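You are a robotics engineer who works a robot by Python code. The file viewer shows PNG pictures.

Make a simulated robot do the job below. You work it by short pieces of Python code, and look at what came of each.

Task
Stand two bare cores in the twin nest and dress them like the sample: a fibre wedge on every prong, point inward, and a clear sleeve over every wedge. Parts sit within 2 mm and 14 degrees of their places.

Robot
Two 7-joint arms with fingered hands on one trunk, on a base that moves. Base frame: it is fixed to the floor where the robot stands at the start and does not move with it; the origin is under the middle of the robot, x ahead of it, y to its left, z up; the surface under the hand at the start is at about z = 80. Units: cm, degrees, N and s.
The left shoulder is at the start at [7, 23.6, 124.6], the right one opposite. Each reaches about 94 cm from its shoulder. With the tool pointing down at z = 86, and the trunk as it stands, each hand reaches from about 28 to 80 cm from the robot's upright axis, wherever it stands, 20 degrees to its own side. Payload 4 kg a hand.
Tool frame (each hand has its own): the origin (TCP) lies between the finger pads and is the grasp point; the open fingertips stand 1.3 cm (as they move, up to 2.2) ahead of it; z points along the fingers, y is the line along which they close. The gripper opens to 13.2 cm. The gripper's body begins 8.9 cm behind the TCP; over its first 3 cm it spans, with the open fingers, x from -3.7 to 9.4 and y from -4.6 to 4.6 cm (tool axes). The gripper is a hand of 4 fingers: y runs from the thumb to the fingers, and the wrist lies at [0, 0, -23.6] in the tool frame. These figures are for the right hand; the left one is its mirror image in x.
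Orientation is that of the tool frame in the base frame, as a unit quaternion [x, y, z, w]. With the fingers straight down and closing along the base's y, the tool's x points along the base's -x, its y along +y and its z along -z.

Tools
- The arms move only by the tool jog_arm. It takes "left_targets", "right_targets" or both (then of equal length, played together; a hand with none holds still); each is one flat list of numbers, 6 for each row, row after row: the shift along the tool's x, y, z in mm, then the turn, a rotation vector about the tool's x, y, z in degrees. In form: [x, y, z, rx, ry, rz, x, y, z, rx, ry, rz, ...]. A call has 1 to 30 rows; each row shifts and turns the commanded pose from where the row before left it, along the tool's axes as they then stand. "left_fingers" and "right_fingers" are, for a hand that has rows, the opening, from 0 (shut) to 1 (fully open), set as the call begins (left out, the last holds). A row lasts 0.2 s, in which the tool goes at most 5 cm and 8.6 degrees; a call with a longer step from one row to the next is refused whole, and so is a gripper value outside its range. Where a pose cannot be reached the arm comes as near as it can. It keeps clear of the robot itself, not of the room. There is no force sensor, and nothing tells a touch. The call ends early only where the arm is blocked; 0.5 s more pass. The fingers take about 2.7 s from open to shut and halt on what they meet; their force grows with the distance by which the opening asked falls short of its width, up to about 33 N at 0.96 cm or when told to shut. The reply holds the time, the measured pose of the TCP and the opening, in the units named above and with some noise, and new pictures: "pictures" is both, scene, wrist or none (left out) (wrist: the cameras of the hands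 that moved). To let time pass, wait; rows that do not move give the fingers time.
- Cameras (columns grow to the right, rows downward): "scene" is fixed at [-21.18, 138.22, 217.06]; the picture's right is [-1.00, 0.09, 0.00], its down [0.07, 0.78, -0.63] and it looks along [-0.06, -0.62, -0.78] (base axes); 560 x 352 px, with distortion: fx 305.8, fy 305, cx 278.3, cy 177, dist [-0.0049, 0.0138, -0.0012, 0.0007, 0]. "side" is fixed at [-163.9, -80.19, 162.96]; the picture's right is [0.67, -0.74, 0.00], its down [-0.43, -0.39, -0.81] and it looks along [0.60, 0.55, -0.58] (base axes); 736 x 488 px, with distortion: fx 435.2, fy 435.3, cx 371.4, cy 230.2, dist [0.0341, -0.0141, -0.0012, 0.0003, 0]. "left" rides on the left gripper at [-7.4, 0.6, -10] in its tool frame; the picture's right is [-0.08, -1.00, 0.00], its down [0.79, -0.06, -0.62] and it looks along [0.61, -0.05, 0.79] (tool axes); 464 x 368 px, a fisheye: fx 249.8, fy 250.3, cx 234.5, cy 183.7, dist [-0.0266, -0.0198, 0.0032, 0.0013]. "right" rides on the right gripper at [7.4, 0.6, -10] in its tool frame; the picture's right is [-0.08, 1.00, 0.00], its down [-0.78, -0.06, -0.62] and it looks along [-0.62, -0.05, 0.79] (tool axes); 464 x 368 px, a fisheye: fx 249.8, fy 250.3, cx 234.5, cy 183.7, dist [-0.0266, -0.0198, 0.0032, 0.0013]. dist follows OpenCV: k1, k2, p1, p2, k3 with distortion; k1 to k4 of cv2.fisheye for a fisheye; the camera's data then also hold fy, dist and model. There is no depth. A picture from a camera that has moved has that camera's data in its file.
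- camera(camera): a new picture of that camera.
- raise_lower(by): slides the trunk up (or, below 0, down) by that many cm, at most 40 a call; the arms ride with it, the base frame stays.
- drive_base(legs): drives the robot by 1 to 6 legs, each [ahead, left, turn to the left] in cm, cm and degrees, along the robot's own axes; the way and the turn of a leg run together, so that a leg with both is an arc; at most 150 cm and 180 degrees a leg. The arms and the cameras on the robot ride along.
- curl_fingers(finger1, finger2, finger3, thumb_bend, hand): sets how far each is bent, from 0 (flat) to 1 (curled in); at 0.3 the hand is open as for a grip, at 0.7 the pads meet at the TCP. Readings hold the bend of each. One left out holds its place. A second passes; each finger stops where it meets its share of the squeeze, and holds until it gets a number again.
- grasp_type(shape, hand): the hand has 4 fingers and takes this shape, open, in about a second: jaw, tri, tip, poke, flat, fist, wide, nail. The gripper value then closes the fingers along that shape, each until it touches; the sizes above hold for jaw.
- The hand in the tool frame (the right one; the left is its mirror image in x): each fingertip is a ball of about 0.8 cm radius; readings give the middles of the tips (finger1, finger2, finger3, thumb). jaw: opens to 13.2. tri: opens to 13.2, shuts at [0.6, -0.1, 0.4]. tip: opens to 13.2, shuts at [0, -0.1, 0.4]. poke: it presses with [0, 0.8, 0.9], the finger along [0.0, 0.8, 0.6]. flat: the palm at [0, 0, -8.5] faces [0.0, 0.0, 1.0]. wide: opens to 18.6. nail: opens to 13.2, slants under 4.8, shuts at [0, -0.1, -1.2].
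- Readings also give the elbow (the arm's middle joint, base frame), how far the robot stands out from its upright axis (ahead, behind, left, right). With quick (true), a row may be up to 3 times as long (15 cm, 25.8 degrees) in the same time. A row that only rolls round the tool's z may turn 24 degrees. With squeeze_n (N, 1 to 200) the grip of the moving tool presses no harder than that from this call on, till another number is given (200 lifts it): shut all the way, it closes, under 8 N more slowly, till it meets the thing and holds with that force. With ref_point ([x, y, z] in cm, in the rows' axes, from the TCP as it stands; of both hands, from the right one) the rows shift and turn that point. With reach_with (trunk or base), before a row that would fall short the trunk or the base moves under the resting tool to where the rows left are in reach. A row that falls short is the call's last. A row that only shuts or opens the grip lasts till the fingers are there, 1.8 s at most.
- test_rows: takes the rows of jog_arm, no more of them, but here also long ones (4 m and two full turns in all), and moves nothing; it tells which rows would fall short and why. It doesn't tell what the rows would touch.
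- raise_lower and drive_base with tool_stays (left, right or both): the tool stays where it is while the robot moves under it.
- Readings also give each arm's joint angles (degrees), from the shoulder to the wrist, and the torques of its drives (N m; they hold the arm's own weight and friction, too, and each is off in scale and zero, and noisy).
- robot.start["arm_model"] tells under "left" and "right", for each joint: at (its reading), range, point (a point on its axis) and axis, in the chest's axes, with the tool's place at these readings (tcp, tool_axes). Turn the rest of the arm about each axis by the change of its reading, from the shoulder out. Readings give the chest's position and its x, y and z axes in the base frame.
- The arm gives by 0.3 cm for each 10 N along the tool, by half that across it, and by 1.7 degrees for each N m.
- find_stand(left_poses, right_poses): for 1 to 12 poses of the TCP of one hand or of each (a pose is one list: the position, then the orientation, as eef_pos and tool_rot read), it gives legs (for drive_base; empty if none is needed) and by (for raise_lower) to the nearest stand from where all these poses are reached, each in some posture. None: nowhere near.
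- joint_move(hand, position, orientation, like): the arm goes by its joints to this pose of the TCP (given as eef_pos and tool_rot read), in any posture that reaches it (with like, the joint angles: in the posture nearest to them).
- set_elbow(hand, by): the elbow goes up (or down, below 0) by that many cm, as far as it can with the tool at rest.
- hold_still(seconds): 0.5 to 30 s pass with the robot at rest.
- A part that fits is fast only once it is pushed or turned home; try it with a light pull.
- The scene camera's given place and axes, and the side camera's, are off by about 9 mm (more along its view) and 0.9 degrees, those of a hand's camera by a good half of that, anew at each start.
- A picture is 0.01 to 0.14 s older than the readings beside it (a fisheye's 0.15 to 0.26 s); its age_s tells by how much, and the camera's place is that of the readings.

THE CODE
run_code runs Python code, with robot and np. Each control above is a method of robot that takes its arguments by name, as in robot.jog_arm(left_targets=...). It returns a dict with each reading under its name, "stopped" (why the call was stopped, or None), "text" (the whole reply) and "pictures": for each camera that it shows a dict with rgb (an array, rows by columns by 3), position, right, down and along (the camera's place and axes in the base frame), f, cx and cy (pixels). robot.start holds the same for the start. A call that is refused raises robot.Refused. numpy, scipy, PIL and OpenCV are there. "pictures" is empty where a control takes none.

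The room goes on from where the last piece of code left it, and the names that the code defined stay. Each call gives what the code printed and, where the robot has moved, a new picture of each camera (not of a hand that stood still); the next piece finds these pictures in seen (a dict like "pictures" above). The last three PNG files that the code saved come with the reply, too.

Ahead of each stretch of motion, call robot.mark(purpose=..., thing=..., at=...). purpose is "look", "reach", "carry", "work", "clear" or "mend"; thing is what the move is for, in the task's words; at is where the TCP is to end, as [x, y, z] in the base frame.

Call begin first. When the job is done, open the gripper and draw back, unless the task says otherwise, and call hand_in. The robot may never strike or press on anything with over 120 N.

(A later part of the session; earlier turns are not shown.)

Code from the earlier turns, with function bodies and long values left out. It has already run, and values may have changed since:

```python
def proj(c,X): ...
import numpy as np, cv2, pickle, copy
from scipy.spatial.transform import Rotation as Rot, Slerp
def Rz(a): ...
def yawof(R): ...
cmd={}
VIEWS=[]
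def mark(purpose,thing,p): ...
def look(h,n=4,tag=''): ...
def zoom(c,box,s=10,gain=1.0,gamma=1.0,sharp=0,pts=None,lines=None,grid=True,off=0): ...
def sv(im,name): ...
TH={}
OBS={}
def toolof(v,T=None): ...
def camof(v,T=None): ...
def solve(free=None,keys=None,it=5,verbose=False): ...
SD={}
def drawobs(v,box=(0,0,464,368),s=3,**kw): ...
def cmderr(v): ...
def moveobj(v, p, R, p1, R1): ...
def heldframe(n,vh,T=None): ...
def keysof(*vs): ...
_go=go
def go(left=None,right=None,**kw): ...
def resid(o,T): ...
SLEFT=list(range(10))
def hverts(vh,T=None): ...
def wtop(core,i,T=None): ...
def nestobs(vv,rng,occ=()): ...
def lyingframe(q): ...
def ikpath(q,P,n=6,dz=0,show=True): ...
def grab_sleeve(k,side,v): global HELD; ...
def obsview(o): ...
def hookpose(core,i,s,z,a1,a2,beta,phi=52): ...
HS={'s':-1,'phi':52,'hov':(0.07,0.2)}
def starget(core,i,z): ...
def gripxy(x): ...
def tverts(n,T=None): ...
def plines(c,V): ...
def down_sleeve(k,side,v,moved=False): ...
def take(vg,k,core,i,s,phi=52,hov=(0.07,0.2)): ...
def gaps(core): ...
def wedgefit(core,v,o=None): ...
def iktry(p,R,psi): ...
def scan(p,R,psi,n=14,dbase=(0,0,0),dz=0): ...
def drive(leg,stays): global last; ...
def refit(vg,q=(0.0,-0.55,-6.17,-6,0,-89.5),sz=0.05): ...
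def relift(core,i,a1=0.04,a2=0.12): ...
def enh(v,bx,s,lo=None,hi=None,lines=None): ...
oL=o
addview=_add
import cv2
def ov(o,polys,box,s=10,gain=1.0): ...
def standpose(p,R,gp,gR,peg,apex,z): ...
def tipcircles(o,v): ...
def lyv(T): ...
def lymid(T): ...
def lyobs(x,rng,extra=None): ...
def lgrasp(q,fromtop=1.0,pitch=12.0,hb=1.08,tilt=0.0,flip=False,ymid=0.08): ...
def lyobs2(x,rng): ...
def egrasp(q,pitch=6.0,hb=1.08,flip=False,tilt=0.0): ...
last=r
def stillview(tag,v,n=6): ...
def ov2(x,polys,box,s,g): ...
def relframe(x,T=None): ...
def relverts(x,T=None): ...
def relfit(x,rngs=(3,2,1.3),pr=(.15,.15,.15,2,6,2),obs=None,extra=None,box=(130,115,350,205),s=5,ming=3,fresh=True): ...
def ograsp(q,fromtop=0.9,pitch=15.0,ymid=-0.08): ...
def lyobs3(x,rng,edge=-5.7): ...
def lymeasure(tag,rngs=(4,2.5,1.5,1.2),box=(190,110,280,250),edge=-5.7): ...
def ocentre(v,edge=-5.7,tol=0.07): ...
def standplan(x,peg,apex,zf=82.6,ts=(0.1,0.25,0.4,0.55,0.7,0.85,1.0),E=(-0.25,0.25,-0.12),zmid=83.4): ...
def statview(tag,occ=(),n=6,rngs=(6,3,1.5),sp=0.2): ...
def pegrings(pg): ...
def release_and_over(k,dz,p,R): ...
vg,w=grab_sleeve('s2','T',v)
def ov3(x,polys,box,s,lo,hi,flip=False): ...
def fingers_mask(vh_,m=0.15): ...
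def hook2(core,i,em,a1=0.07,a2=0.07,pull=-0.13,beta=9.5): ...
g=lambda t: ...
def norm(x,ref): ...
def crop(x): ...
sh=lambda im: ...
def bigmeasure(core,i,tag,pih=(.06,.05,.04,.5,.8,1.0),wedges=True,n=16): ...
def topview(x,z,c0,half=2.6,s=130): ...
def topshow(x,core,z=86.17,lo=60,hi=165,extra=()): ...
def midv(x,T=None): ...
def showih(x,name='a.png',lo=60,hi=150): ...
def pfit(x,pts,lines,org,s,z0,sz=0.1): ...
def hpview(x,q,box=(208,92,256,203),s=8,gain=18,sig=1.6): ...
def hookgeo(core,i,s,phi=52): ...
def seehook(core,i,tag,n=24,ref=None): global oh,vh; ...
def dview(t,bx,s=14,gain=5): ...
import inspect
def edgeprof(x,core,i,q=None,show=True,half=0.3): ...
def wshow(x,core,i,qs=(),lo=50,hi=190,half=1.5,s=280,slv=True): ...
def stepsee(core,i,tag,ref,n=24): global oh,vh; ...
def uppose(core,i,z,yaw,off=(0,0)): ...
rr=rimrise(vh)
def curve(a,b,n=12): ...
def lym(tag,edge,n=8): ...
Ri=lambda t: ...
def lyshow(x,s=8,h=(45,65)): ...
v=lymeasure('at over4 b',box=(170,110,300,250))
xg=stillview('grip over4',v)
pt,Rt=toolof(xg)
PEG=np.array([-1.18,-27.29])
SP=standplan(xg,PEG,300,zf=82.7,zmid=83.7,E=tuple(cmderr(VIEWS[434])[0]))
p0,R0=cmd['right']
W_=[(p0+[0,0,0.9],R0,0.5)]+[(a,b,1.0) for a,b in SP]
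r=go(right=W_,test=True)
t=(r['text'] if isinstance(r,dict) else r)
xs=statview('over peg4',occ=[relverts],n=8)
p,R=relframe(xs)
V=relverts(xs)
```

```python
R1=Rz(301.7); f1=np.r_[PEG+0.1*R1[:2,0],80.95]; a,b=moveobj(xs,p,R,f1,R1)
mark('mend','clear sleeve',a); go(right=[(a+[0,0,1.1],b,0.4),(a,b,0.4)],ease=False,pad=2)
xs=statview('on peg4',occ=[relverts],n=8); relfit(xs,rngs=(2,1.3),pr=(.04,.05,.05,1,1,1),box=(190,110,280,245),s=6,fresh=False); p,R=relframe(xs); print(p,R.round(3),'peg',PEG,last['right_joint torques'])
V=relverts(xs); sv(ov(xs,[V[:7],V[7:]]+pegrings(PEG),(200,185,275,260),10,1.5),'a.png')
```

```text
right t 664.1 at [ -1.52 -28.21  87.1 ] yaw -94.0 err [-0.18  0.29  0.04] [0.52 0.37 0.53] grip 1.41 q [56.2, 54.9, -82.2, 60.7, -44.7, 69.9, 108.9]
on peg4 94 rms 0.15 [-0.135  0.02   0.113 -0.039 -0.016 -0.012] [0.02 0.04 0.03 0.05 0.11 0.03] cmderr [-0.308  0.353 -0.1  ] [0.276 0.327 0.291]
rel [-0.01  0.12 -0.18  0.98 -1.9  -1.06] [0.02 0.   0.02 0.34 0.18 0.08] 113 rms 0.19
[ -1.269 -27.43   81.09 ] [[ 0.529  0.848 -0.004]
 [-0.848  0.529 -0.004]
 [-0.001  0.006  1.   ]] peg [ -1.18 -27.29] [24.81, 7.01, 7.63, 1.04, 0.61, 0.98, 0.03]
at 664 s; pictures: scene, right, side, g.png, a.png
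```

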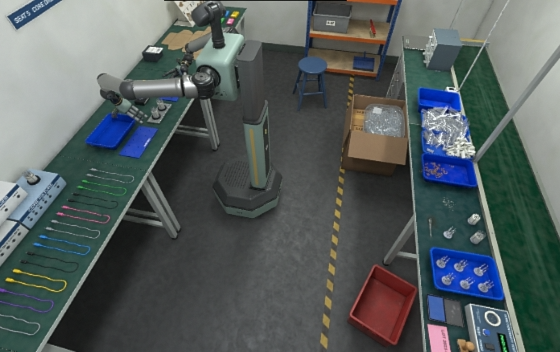

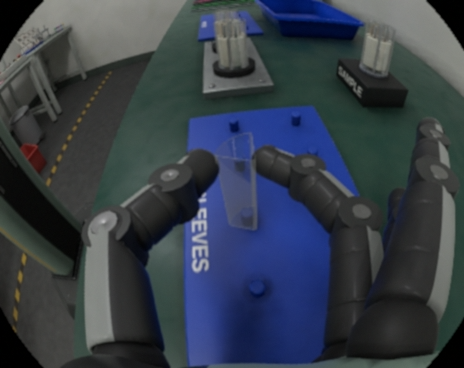

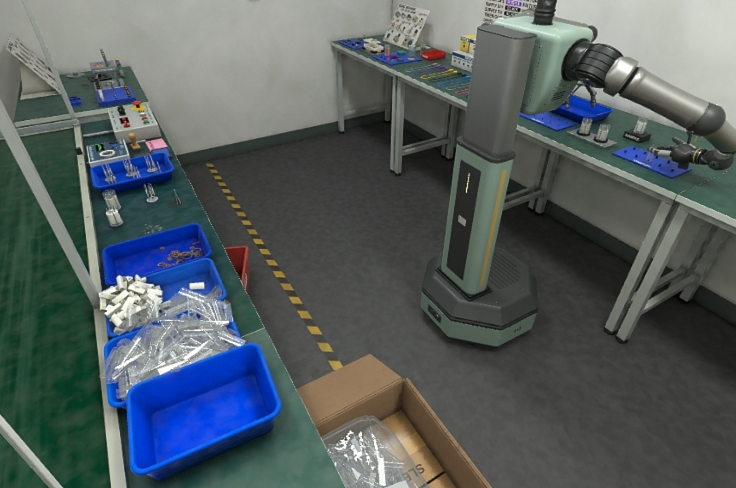

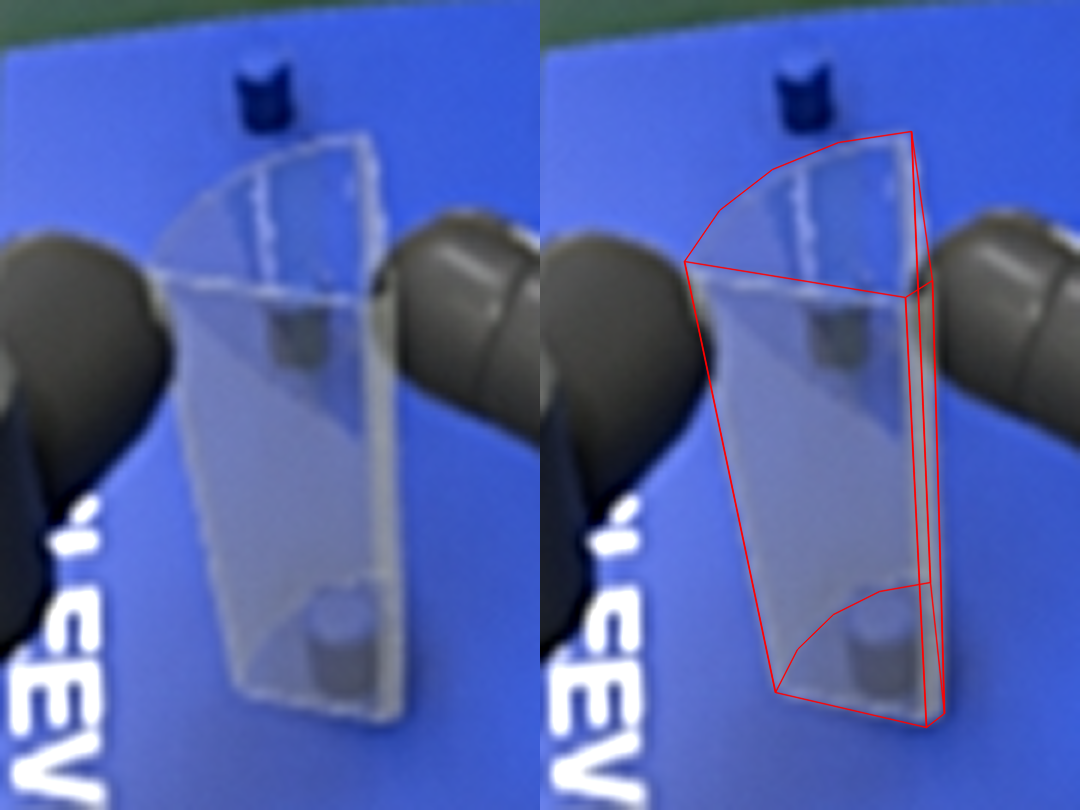

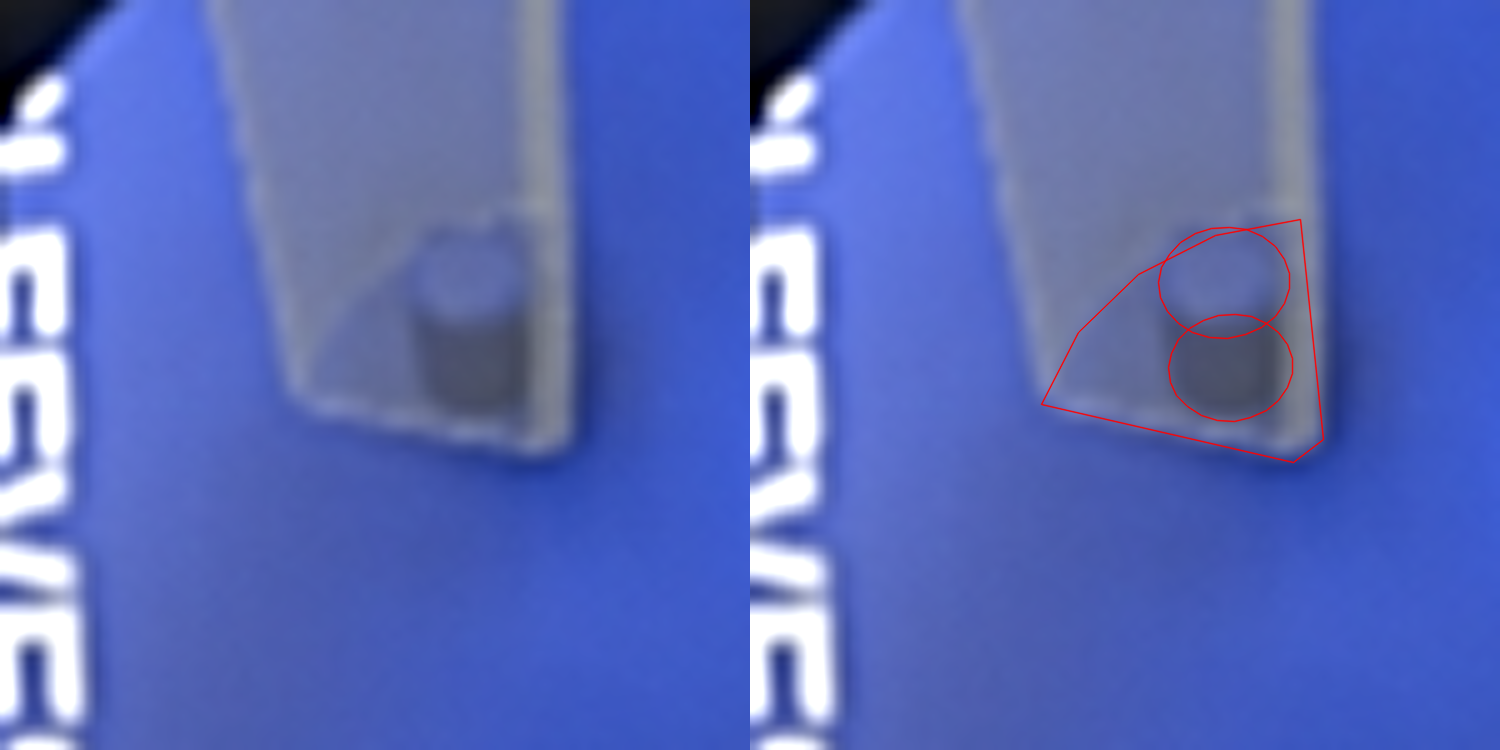

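```python
mark('mend','clear sleeve',cmd['right'][0]-[0,0,0.27])
v=release_and_over('s2',-0.27,p,R); print(TH['s2'],SD['s2'])
```

```text
right t 665.0 at [ -1.53 -28.18  86.68] yaw -94.1 err [-0.19  0.32 -0.11] [0.41 0.34 0.42] grip 1.41 q [56.2, 54.5, -82.7, 60.0, -44.5, 70.3, 108.6]
right t 666.5 at [ -1.54 -28.18  86.68] yaw -94.1 err [-0.2   0.31 -0.11] [0.41 0.34 0.42] grip 2.99 q [56.2, 54.5, -82.7, 60.0, -44.5, 70.3, 108.6]
psi 31.959258391849005
every row is in reach
right fingertips at the last pose, as now bent (base frame): [[28.9, -46.8, 92.1], [33.0, -53.6, 89.7], [33.3, -45.6, 92.2], [34.3, -58.2, 89.2]]
right t 672.4 at [ -1.09 -27.25  89.83] yaw 32.1 err [ 0.    0.53 -0.13] [0.61 0.07 0.16] grip 3.04 q [111.9, 37.8, -132.3, 93.9, -57.7, 21.1, 21.7]
pre s2 n 140 rms 0.32 view [-0.018 -0.029  0.089  0.091  0.079  0.01 ] sd [0.03 0.02 0.02 0.06 0.08 0.07] cmderr [-0.05   0.358 -0.103] [0.751 0.15  0.241] [ -1.238 -27.577 302.271]
[ -1.238 -27.577 302.271] [0.023 0.019 0.417]
at 672 s; pictures: scene, right, side
```

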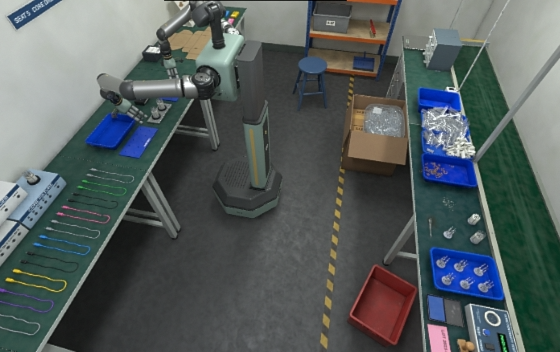

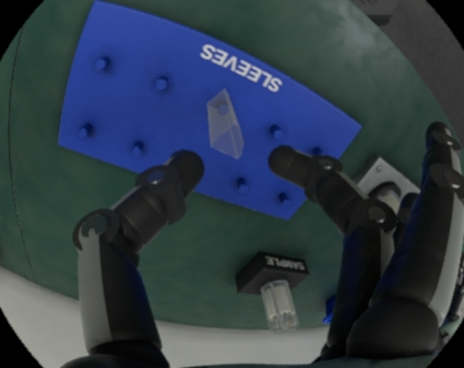

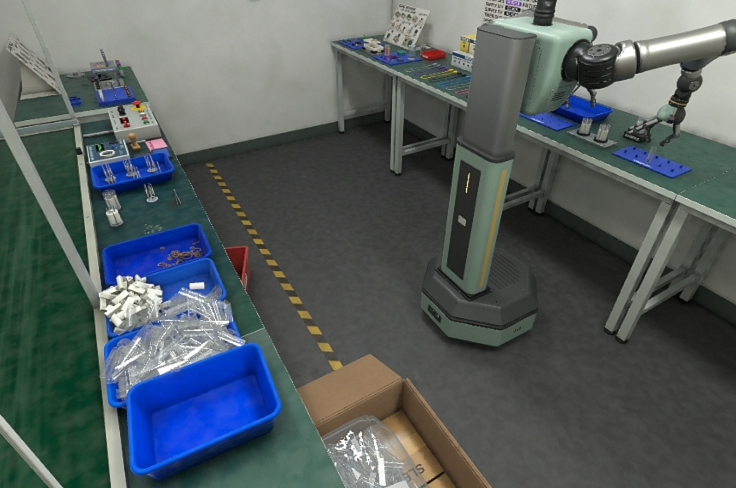

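```python
vg=grab_sleeve('s2','T',v); print(TH['ih'],last['right_grip_width'],last['right_fingertips']); gripxy(vg)
```

```text
right t 673.7 at [ -1.27 -27.72  87.13] yaw 32.1 err [-0.13  0.22  0.04] [0.66 0.22 0.01] grip 3.04 q [105.1, 39.4, -126.4, 91.8, -60.8, 16.4, 19.0]
at s2 n 188 rms 0.29 view [ 0.097 -0.064 -0.014 -0.034  0.184 -0.014] sd [0.02 0.01 0.01 0.05 0.06 0.08] cmderr [-0.071  0.196 -0.073] [ 0.653  0.25  -0.069] [ -1.225 -27.579 302.305]
   pinch off by: across -0.100 along 0.124 up -0.062 yaw 0.3
right t 674.4 at [ -1.3  -27.58  87.05] yaw 32.1 err [-0.16  0.25 -0.04] [0.66 0.22 0.01] grip 3.04 q [104.9, 39.1, -126.4, 91.6, -60.7, 16.4, 19.0]
at s2 n 187 rms 0.29 view [ 0.161 -0.068  0.134  0.007  0.162 -0.076] sd [0.02 0.01 0.01 0.05 0.06 0.08] cmderr [ 0.017  0.204 -0.13 ] [0.637 0.321 0.008] [ -1.213 -27.584 302.41 ]
   pinch off by: across 0.037 along 0.065 up -0.005 yaw 0.3
right t 676.1 at [ -1.31 -27.6   87.06] yaw 32.1 err [-0.17  0.22 -0.03] [0.66 0.22 0.01] grip 1.47 q [104.9, 39.2, -126.4, 91.6, -60.7, 16.4, 19.0]
tips [[2.23, 9.69, -0.73], [0.0, 1.64, 0.52], [-2.31, 9.54, -0.66], [-0.08, -1.7, 0.36]]
grip s2 n 25 rms 0.07 view [ 0.052 -0.012  0.125  0.05  -0.031 -0.035] sd [0.04 0.03 0.02 0.11 0.12 0.09] cmderr [-0.096  0.247 -0.137] [0.687 0.12  0.028] 
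expected in hand [  0.004  -0.694  -6.245  -6.216   0.099 -89.749]
ih [  0.019  -0.571  -6.218  -7.327   0.052 -91.18 ] [0.01 0.01 0.03 0.11 0.16 0.35] (np.int64(53), np.int64(29), np.int64(38)) rms 0.28 width 1.47
[  0.019  -0.571  -6.218  -7.327   0.052 -91.18 ] 1.47 [[2.23, 9.69, -0.73], [0.0, 1.64, 0.52], [-2.31, 9.54, -0.66], [-0.08, -1.7, 0.36]]
Traceback (most recent call last):
  File "code353", line 1, in <module>
    vg=grab_sleeve('s2','T',v); print(TH['ih'],last['right_grip_width'],last['right_fingertips']); gripxy(vg)
                                                                                                   ~~~~~~^^^^
  File "code205", line 4, in gripxy
    pt,Rt=toolof(x); V=(hverts(x)-pt)@Rt; f=lambda a,b:a+(b-a)*(0.42-a[2])/(b[2]-a[2])
          ~~~~~~^^^
TypeError: tuple indices must be integers or slices, not str
at 676 s; pictures: scene, right, side, g.png
```

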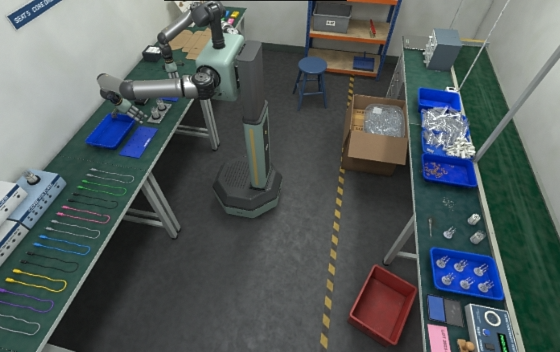

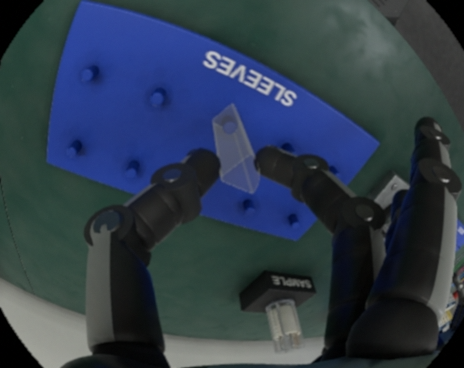

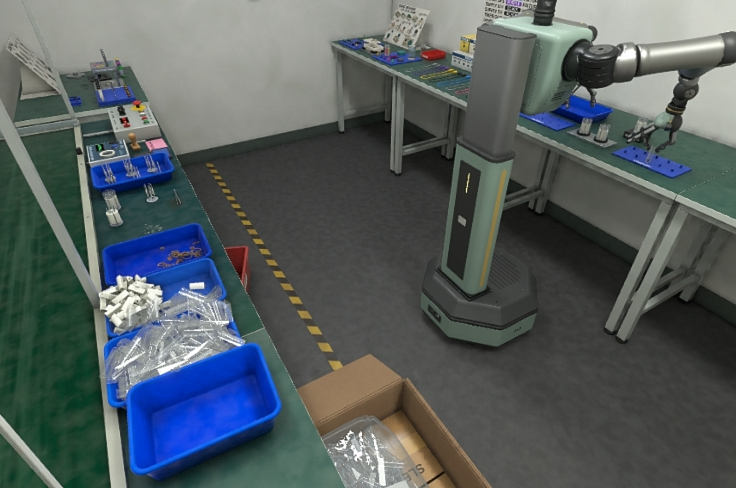

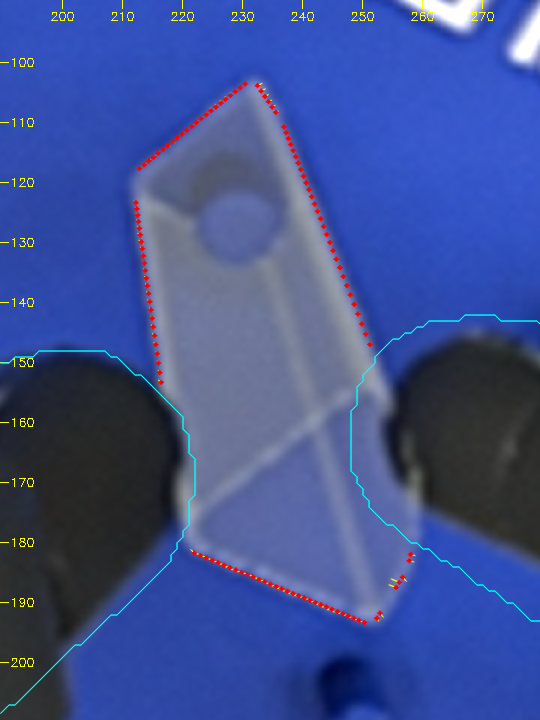

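```python
print(type(vg),[type(t_) for t_ in vg]); vg=[t_ for t_ in vg if isinstance(t_,dict)][0]; gripxy(vg)
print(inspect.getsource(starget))
o=look('left',24,tag='obs L0'); obsview(o); nestobs(o,1.5); solve(['v%d'%o['id']],keysof(o))
for kk in keysof(o): OBS.pop(kk)
print(TH['nL'],[TH['qnL%d'%j].round(2).tolist() for j in range(5)]); gaps('nL')
sv(topshow(o,'nL',lo=70,hi=230),'a.png')
xr=[y for y in VIEWS if y['tag']=='up s nL4'][-1]; sv(topshow(xr,'nL'),'b.png')
```

```text
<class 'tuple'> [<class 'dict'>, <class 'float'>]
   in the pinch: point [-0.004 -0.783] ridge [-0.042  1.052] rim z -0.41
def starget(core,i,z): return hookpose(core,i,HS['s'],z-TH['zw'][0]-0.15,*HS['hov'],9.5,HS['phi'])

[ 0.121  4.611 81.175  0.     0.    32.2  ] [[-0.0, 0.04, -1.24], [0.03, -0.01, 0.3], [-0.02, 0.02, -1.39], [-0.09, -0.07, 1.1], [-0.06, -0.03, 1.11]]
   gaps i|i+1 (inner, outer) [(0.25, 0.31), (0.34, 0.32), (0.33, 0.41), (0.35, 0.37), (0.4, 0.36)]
at 676 s; pictures: a.png, b.png
```

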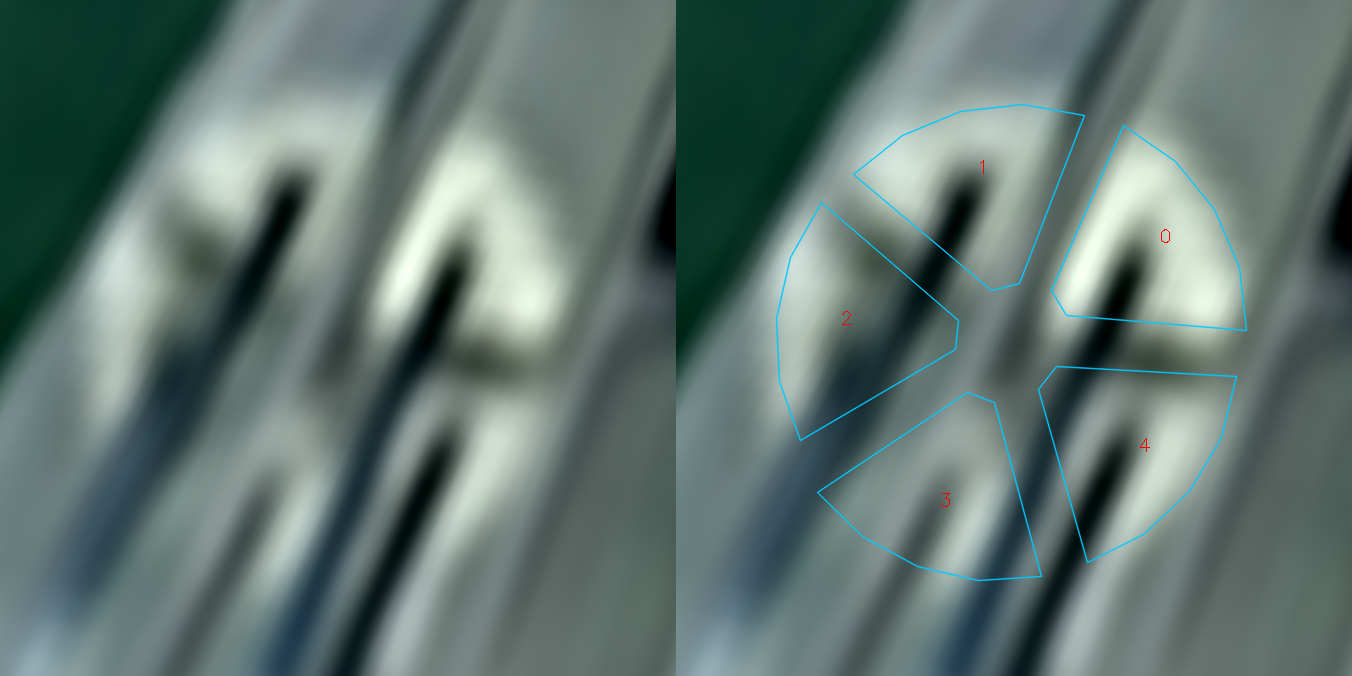

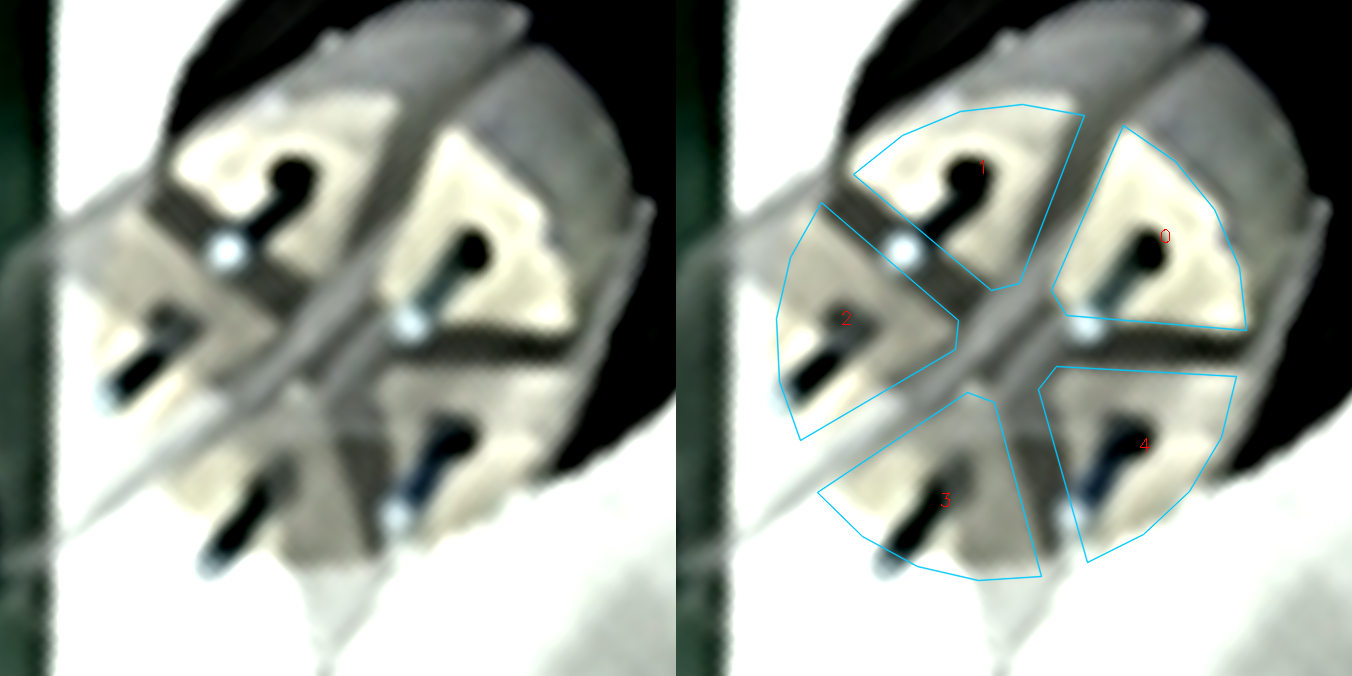

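```python
pl,Rl=toolof(o); print('left cam',camof(o)['position'].round(1)); LT=np.array([pl+Rl@np.array(t_) for t_ in last['left_fingertips']]); print(LT.round(1),Rl.round(2))
LP=np.vstack([LT]+[pl+Rl@np.array(t_) for t_ in((0,-7,-2.5),(0,-6.5,-6),(0,7,-2.5),(0,6,-6),(0,-3,-9),(0,3,-9))])
HS.update(yaw=None,phi=50,hov=(-0.23,0.40)); p,R=heldframe('ih',vg)
for s in(1,-1):
    HS['s']=s; PS=[moveobj(vg,p,R,*P_) for P_ in(starget('nL',0,88.9),hookpose('nL',0,s,-0.3,0,0,9.5,50),hookpose('nL',0,s,-2,0,0,0,50))]
    for a,b in PS:
        F=np.array([a+b@np.array(f) for f in((2.3,9.6,-0.6),(-2.3,9.6,-0.6),(2.3,9.3,-4),(-2.3,9.3,-4),(7.4,0.6,-10))]); D=np.linalg.norm(F[:,None]-LP[None],axis=2)
        print(s,a.round(1),'yaw %.0f'%yawof(b),'spare',F[:2].round(1).tolist(),'min dist %.1f'%D.min(),'px',proj(camof(o),F[:2]).round().tolist())
    W_=[(cmd['right'][0]+[0,0,8],cmd['right'][1],2)]+[(a,b,3) for a,b in PS]; r=go(right=W_,test=True); print((r['text'] if isinstance(r,dict) else r)[:300]); ikpath(np.array(last['right_joint angles']),[cmd['right']]+[(a,b) for a,b,_ in W_])
print(proj(camof(o),wtop('nL',0)).mean(0))
```

```text
left cam [10.2 25.  97.2]
[[-1.6 21.3 90.7]
 [ 1.1 17.1 89.9]
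 [-3.2 17.4 92.4]
 [12.4 12.4 90. ]] [[-0.37 -0.92 -0.15]
 [-0.85  0.39 -0.34]
 [ 0.37  0.   -0.93]]
1 [ 1.5  6.2 95.2] yaw -57 spare [[8.3, 13.4, 95.6], [10.8, 9.5, 96.2]] min dist 4.4 px [[280.0, 281.0], [330.0, 293.0]]
1 [ 1.1  5.9 92.3] yaw -57 spare [[7.9, 13.1, 92.7], [10.4, 9.3, 93.3]] min dist 4.9 px [[273.0, 226.0], [322.0, 250.0]]
1 [ 1.   4.9 90.5] yaw -58 spare [[7.8, 11.9, 92.3], [10.2, 8.0, 92.3]] min dist 5.2 px [[273.0, 226.0], [318.0, 240.0]]
every row is in reach
right fingertips at the last pose, as now bent (base frame): [[53.9, -20.6, 92.5], [46.9, -24.8, 90.4], [55.0, -25.0, 92.5], [43.7, -25.7, 90.1]]
     [ 113.   40. -125.   93.  -68.   22.   19.] 0.0
     [ 110.  -15. -123.   64.  -68.   28.  136.] 0.0
     [ 106.  -14. -122.   64.  -68.   24.  136.] 0.0
     [ 102.   -2. -115.   76.  -63.   12.  137.] 0.0
-1 [ 2.3  4.8 95.2] yaw -58 spare [[9.3, 11.7, 96.2], [11.7, 7.8, 95.6]] min dist 5.1 px [[305.0, 295.0], [343.0, 286.0]]
-1 [ 2.   4.6 92.3] yaw -58 spare [[9.0, 11.5, 93.4], [11.4, 7.6, 92.7]] min dist 4.9 px [[296.0, 244.0], [335.0, 246.0]]
-1 [ 1.   4.9 90.5] yaw -58 spare [[7.8, 11.9, 92.3], [10.2, 8.0, 92.3]] min dist 5.2 px [[273.0, 226.0], [318.0, 240.0]]
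every row is in reach
right fingertips at the last pose, as now bent (base frame): [[53.9, -20.6, 92.5], [46.9, -24.8, 90.4], [55.0, -25.0, 92.5], [43.7, -25.7, 90.1]]
     [ 113.   40. -125.   93.  -68.   22.   19.] 0.0
     [ 107.   -4. -119.   66.  -62.   33.  131.] 0.0
     [ 103.   -3. -118.   66.  -62.   29.  131.] 0.0
     [ 102.   -2. -115.   76.  -63.   12.  137.] 0.0
[218.216 195.727]
at 676 s; pictures: scene, side
```

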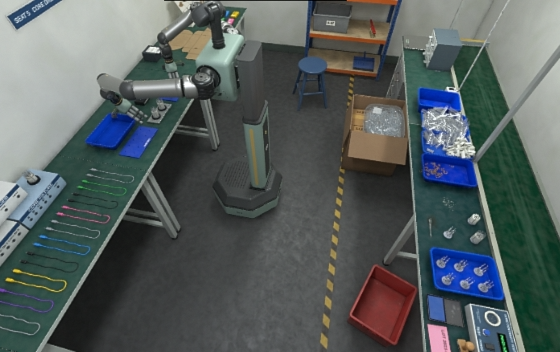

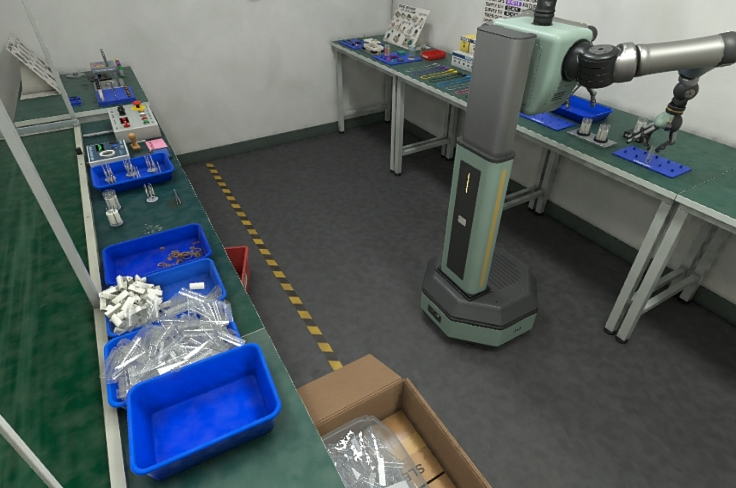

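```python
HS.update(s=1,yaw=-1.0,phi=50,hov=(-0.23,0.40)); TH['qnL0'][:]=(0.0,0.03,-1.2); core,i='nL',0
p0,R0=cmd['right']; p,R=heldframe('ih',vg); tp,tR=moveobj(vg,p,R,*starget(core,i,88.95)); tp=tp+cmderr(vg)[0]-np.array([-0.3,0.3,-0.02])
S_=Slerp([0,1],Rot.from_matrix([R0,tR])); Ri=lambda t:S_(t).as_matrix(); d=tp[:2]-p0[:2]; D=np.linalg.norm(d); u=d/D; zt=tp[2]+0.6
W_=[(np.r_[p0[:2],88.9],R0,0.5),(np.r_[p0[:2],90.3],R0,0.9),(np.r_[p0[:2]+0.2*u,zt-2.0],R0,1.5),(np.r_[p0[:2]+1.0*u,zt-0.7],Ri(0.6/D),1.6),(np.r_[p0[:2]+3.0*u,zt],Ri(2.6/D),2.0),(np.r_[tp[:2]-3*u,zt],Ri(1-2.5/D),2.6),(np.r_[tp[:2]-1.0*u,zt-0.2],Ri(1-0.6/D),1.5),(tp,tR,0.8)]
WL=[(cmd['left'][0]+[1.4,3.9,0],cmd['left'][1],0.6)]
r=go(left=WL,right=W_,test=True,w=6); t=(r['text'] if isinstance(r,dict) else r); print(t[:500]); assert 'every row is in reach' in t and 'short' not in t
SLEFT[:]=[]; HELD=True; mark('carry','clear sleeve',tp-[0,0,4.6]); go(left=WL,right=W_,pad=2,w=6); assert last['right_grip_width']>0.9
o=look('left',16,tag='obs new'); addview(o,0.2,0.2)
v=look('right',16,tag='hover s nL0'); addview(v)
for rng in(5,3,1.5): nestobs(o,rng,[hverts(v)]); solve(['v%d'%o['id']],keysof(o))
rr=np.concatenate([resid(OBS[kk],TH) for kk in keysof(o)]); print(len(rr),'rms %.2f'%np.sqrt(np.minimum(rr**2,2).mean()),TH['v%d'%o['id']],SD['v%d'%o['id']].round(2),cmderr(o),cmderr(oL))
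sv(drawobs(o,(120,90,340,290),4,gain=1.1),'a.png')
for kk in keysof(o): OBS.pop(kk)
```

```text
every row is in reach
left fingertips at the last pose, as now bent (base frame): [[50.3, -6.0, 90.6], [51.6, -10.8, 89.8], [47.5, -9.3, 92.3], [60.9, -18.8, 89.9]]
right fingertips at the last pose, as now bent (base frame): [[55.1, -19.5, 95.8], [47.9, -24.0, 94.8], [56.2, -23.9, 96.3], [44.7, -24.8, 94.9]]
left t 682.4 at [ 8.23 18.69 90.2 ] yaw 66.7 err [-0.17  0.24 -0.25] [ 0.02  0.26 -0.28] grip 10.54 q [95.2, 24.9, -115.0, 53.9, -70.3, 38.6, -80.5]
right t 682.4 at [ 1.45  6.43 95.36] yaw -56.9 err [-0.25  0.31  0.21] [0.21 0.32 0.35] grip 0.0 q [107.6, -13.7, -118.0, 63.2, -72.9, 24.4, 132.4]
Traceback (most recent call last):
  File "code357", line 7, in <module>
    SLEFT[:]=[]; HELD=True; mark('carry','clear sleeve',tp-[0,0,4.6]); go(left=WL,right=W_,pad=2,w=6); assert last['right_grip_width']>0.9
                                                                                                              ^^^^^^^^^^^^^^^^^^^^^^^^^^^^
AssertionError
at 683 s; pictures: scene, right, left, side
```

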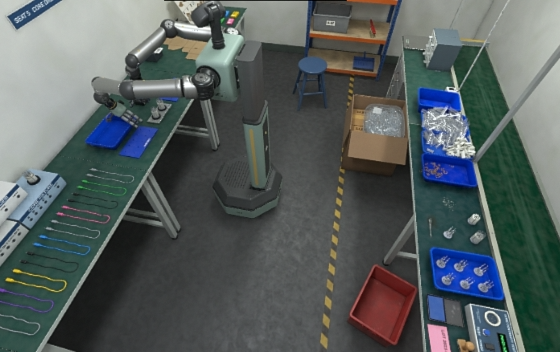

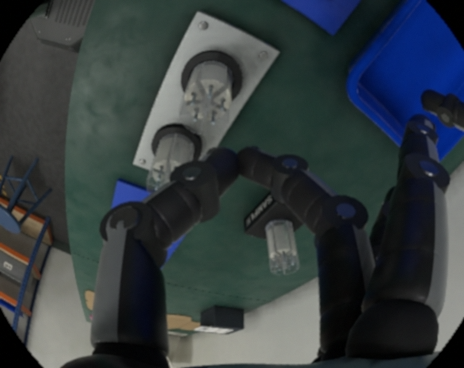

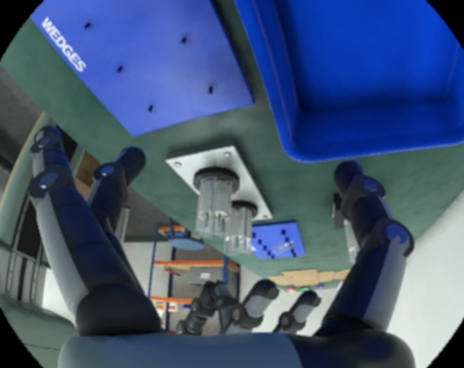

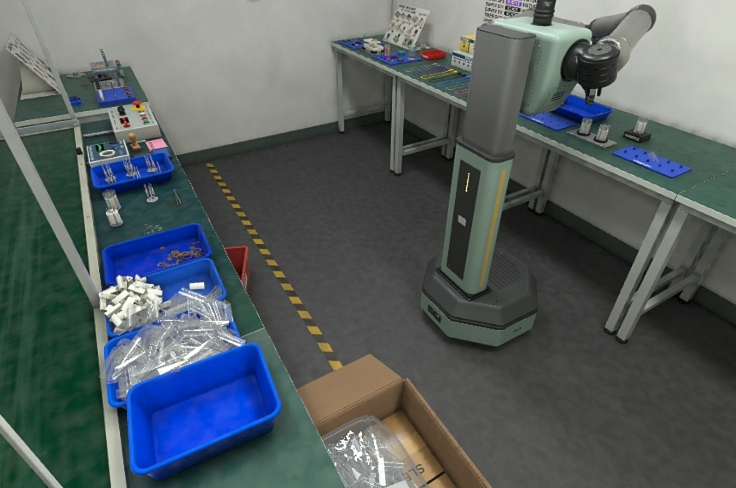

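```python
HELD=False
o=look('left',24,tag='obs new'); addview(o,0.2,0.2)
for rng in(5,3,1.5): nestobs(o,rng); solve(['v%d'%o['id']],keysof(o))
rr=np.concatenate([resid(OBS[kk],TH) for kk in keysof(o)]); print(len(rr),'rms %.2f'%np.sqrt(np.minimum(rr**2,2).mean()),TH['v%d'%o['id']],SD['v%d'%o['id']].round(2),cmderr(o),cmderr(oL))
for kk in keysof(o): OBS.pop(kk)
oL_old=oL; oL=o
sd=look('side',24,tag='side lost'); sc=look('scene',16,tag='scene lost')
sv(zoom(o,(245,215,315,270),16,gain=1.1,sharp=1),'a.png'); sv(zoom(sd,(605,135,700,185),14,gain=1.2,sharp=1),'b.png')
```

```text
67 rms 0.13 [ 0.071  0.054  0.072  0.042 -0.046 -0.015] [0.05 0.03 0.05 0.06 0.13 0.09] (array([-0.246,  0.305, -0.131]), array([ 0.205,  0.038, -0.236])) (array([-0.279,  0.37 , -0.07 ]), array([ 0.273,  0.033, -0.241]))
at 683 s; pictures: a.png, b.png
```

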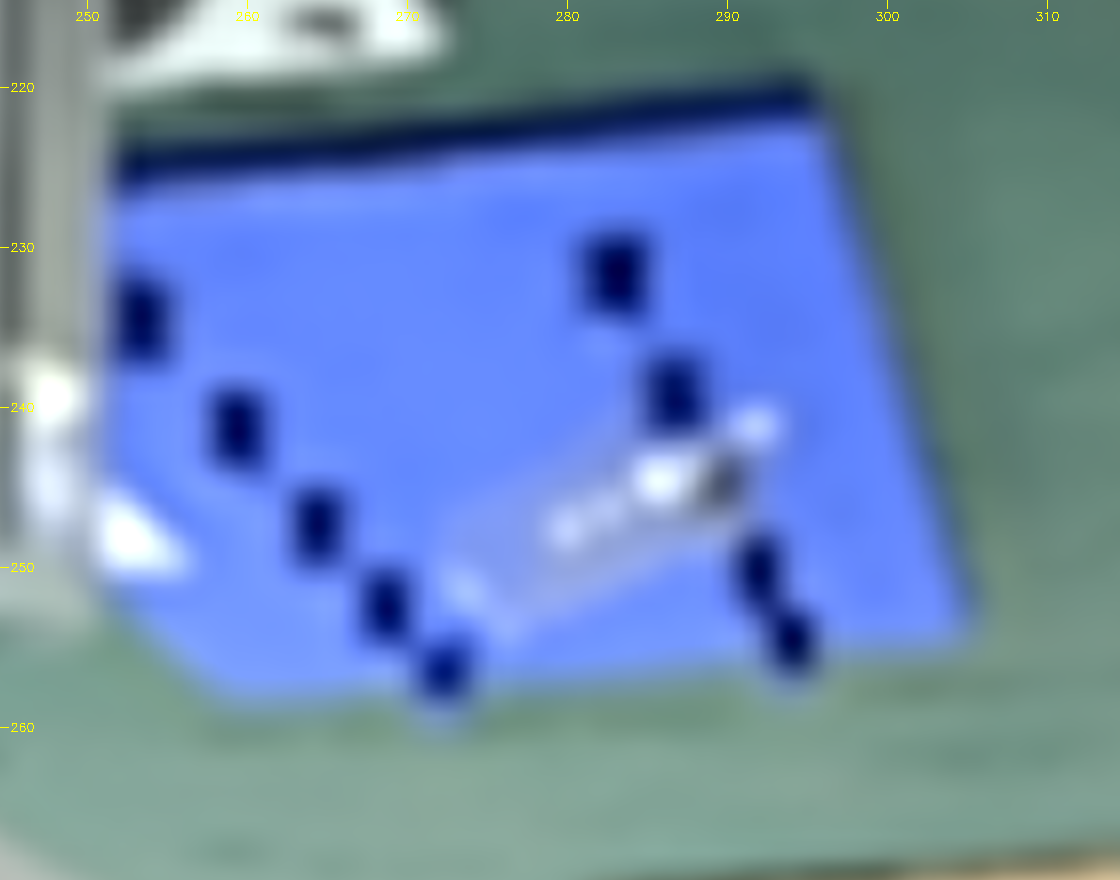

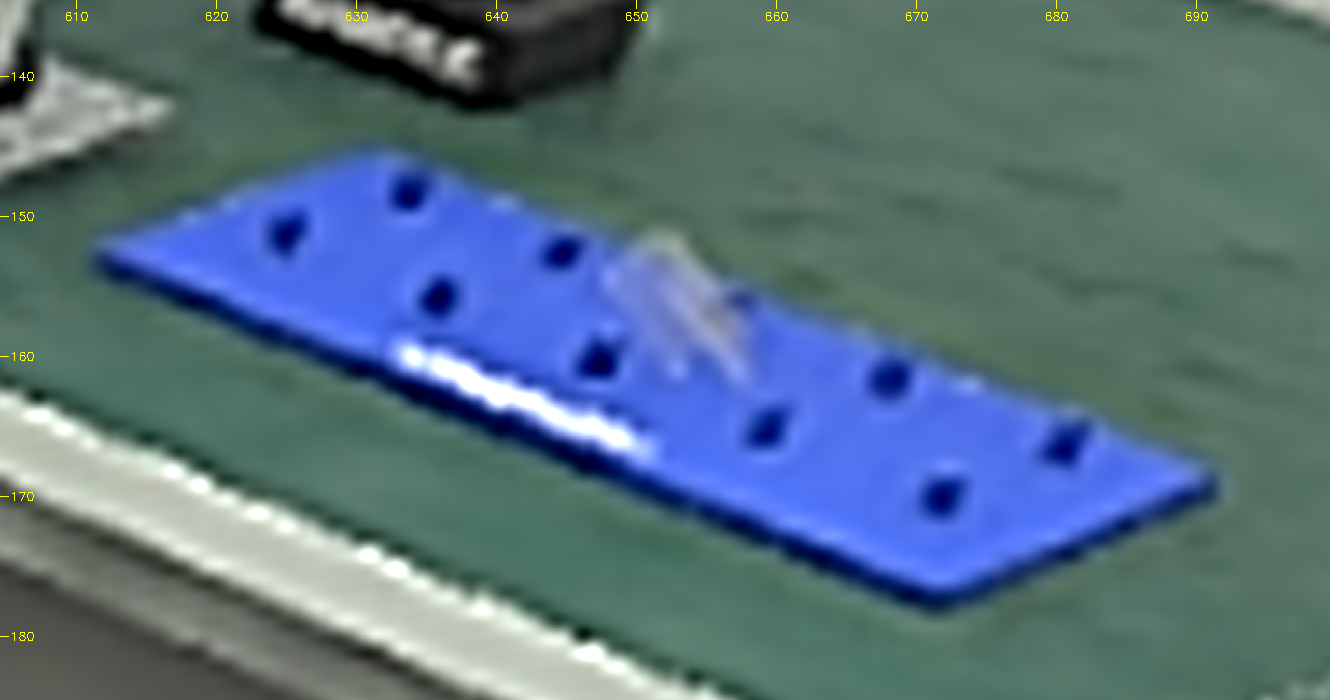

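```python
G=[(k,y) for k,y in enumerate(VIEWS) if y['hand']=='right' and y['tag'].startswith('grip s')]
ims=[]
for k,y in G:
    nx=[z for z in VIEWS[k+1:k+8] if z['hand']=='right' and np.linalg.norm(z['cmd'][0]-y['cmd'][0])>2][:1]
    ok=nx[0]['read']['right_grip_width'] if nx else None; ft=np.array(y['read']['right_fingertips'])
    print(k,y['tag'],'yaw %.0f'%yawof(y['cmd'][1]),y['cmd'][0].round(1),'w',y['read']['right_grip_width'],'bend',y['read']['right_bend'],ft[[1,3]].tolist(),'->',nx[0]['tag'] if nx else None,ok)
    Z=zoom(y,(200,135,275,205),5,gain=1.5,sharp=1,grid=False); cv2.putText(Z,'%d %s %s'%(k,y['tag'],ok),(4,16),0,0.55,(255,255,0),1); ims.append(Z)
while len(ims)%5: ims.append(np.zeros_like(ims[0]))
sv(np.vstack([np.hstack(ims[j:j+5]) for j in range(0,len(ims),5)]),'a.png')
import dis; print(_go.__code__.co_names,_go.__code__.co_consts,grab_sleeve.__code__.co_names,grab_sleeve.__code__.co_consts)
```

```text
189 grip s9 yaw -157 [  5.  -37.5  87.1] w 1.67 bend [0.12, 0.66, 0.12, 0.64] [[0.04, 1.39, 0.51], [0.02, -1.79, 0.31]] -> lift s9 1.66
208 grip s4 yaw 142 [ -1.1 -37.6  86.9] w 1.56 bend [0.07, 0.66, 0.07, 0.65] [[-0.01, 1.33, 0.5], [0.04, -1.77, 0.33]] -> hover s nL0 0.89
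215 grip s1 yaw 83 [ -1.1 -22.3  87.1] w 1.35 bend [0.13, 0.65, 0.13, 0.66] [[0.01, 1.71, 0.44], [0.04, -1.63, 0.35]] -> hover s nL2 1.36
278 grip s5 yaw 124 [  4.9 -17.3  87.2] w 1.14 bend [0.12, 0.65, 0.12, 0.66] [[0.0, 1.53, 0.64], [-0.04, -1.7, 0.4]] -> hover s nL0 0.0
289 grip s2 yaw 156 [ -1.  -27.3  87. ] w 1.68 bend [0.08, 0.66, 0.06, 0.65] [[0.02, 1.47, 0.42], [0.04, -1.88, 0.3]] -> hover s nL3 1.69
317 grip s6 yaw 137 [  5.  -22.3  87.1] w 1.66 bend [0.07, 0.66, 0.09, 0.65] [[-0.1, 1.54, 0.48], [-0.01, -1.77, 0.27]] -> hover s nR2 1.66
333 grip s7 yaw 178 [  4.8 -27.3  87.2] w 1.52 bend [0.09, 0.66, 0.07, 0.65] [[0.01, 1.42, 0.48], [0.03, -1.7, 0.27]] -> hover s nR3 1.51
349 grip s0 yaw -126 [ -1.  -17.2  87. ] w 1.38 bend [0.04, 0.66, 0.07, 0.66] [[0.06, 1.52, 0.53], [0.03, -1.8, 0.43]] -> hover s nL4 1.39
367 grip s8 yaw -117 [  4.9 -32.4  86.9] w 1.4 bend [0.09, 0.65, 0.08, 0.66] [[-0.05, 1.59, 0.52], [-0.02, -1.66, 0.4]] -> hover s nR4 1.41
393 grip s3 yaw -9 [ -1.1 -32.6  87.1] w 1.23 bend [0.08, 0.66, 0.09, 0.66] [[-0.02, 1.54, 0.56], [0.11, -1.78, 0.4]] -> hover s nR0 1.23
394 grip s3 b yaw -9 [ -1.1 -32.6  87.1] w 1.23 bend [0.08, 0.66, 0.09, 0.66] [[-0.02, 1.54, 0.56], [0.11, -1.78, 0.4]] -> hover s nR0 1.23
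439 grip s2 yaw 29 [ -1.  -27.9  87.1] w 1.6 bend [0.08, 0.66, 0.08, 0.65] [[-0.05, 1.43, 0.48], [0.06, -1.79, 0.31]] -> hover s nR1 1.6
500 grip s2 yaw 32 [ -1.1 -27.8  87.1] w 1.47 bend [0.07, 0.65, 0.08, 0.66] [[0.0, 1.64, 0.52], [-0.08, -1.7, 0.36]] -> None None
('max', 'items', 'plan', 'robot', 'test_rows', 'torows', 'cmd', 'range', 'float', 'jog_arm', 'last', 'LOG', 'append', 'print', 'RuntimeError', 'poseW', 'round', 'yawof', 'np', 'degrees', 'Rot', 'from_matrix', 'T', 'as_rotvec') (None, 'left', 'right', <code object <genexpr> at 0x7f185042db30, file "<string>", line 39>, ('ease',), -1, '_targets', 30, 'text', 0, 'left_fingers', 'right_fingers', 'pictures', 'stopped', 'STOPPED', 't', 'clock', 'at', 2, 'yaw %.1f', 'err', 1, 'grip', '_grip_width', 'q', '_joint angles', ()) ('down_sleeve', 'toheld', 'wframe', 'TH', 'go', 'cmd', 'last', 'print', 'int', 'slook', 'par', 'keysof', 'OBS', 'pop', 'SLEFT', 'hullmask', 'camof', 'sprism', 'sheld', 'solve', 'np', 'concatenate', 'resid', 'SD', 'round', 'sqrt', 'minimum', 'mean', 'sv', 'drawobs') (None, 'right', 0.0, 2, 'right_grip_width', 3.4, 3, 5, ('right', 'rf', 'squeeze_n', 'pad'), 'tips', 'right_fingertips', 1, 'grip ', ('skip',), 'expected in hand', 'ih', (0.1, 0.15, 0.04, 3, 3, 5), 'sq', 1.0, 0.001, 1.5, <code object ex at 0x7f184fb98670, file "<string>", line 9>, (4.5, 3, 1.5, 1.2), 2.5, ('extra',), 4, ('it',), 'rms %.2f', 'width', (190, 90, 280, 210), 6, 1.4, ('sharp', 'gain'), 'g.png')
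at 683 s; pictures: a.png
```

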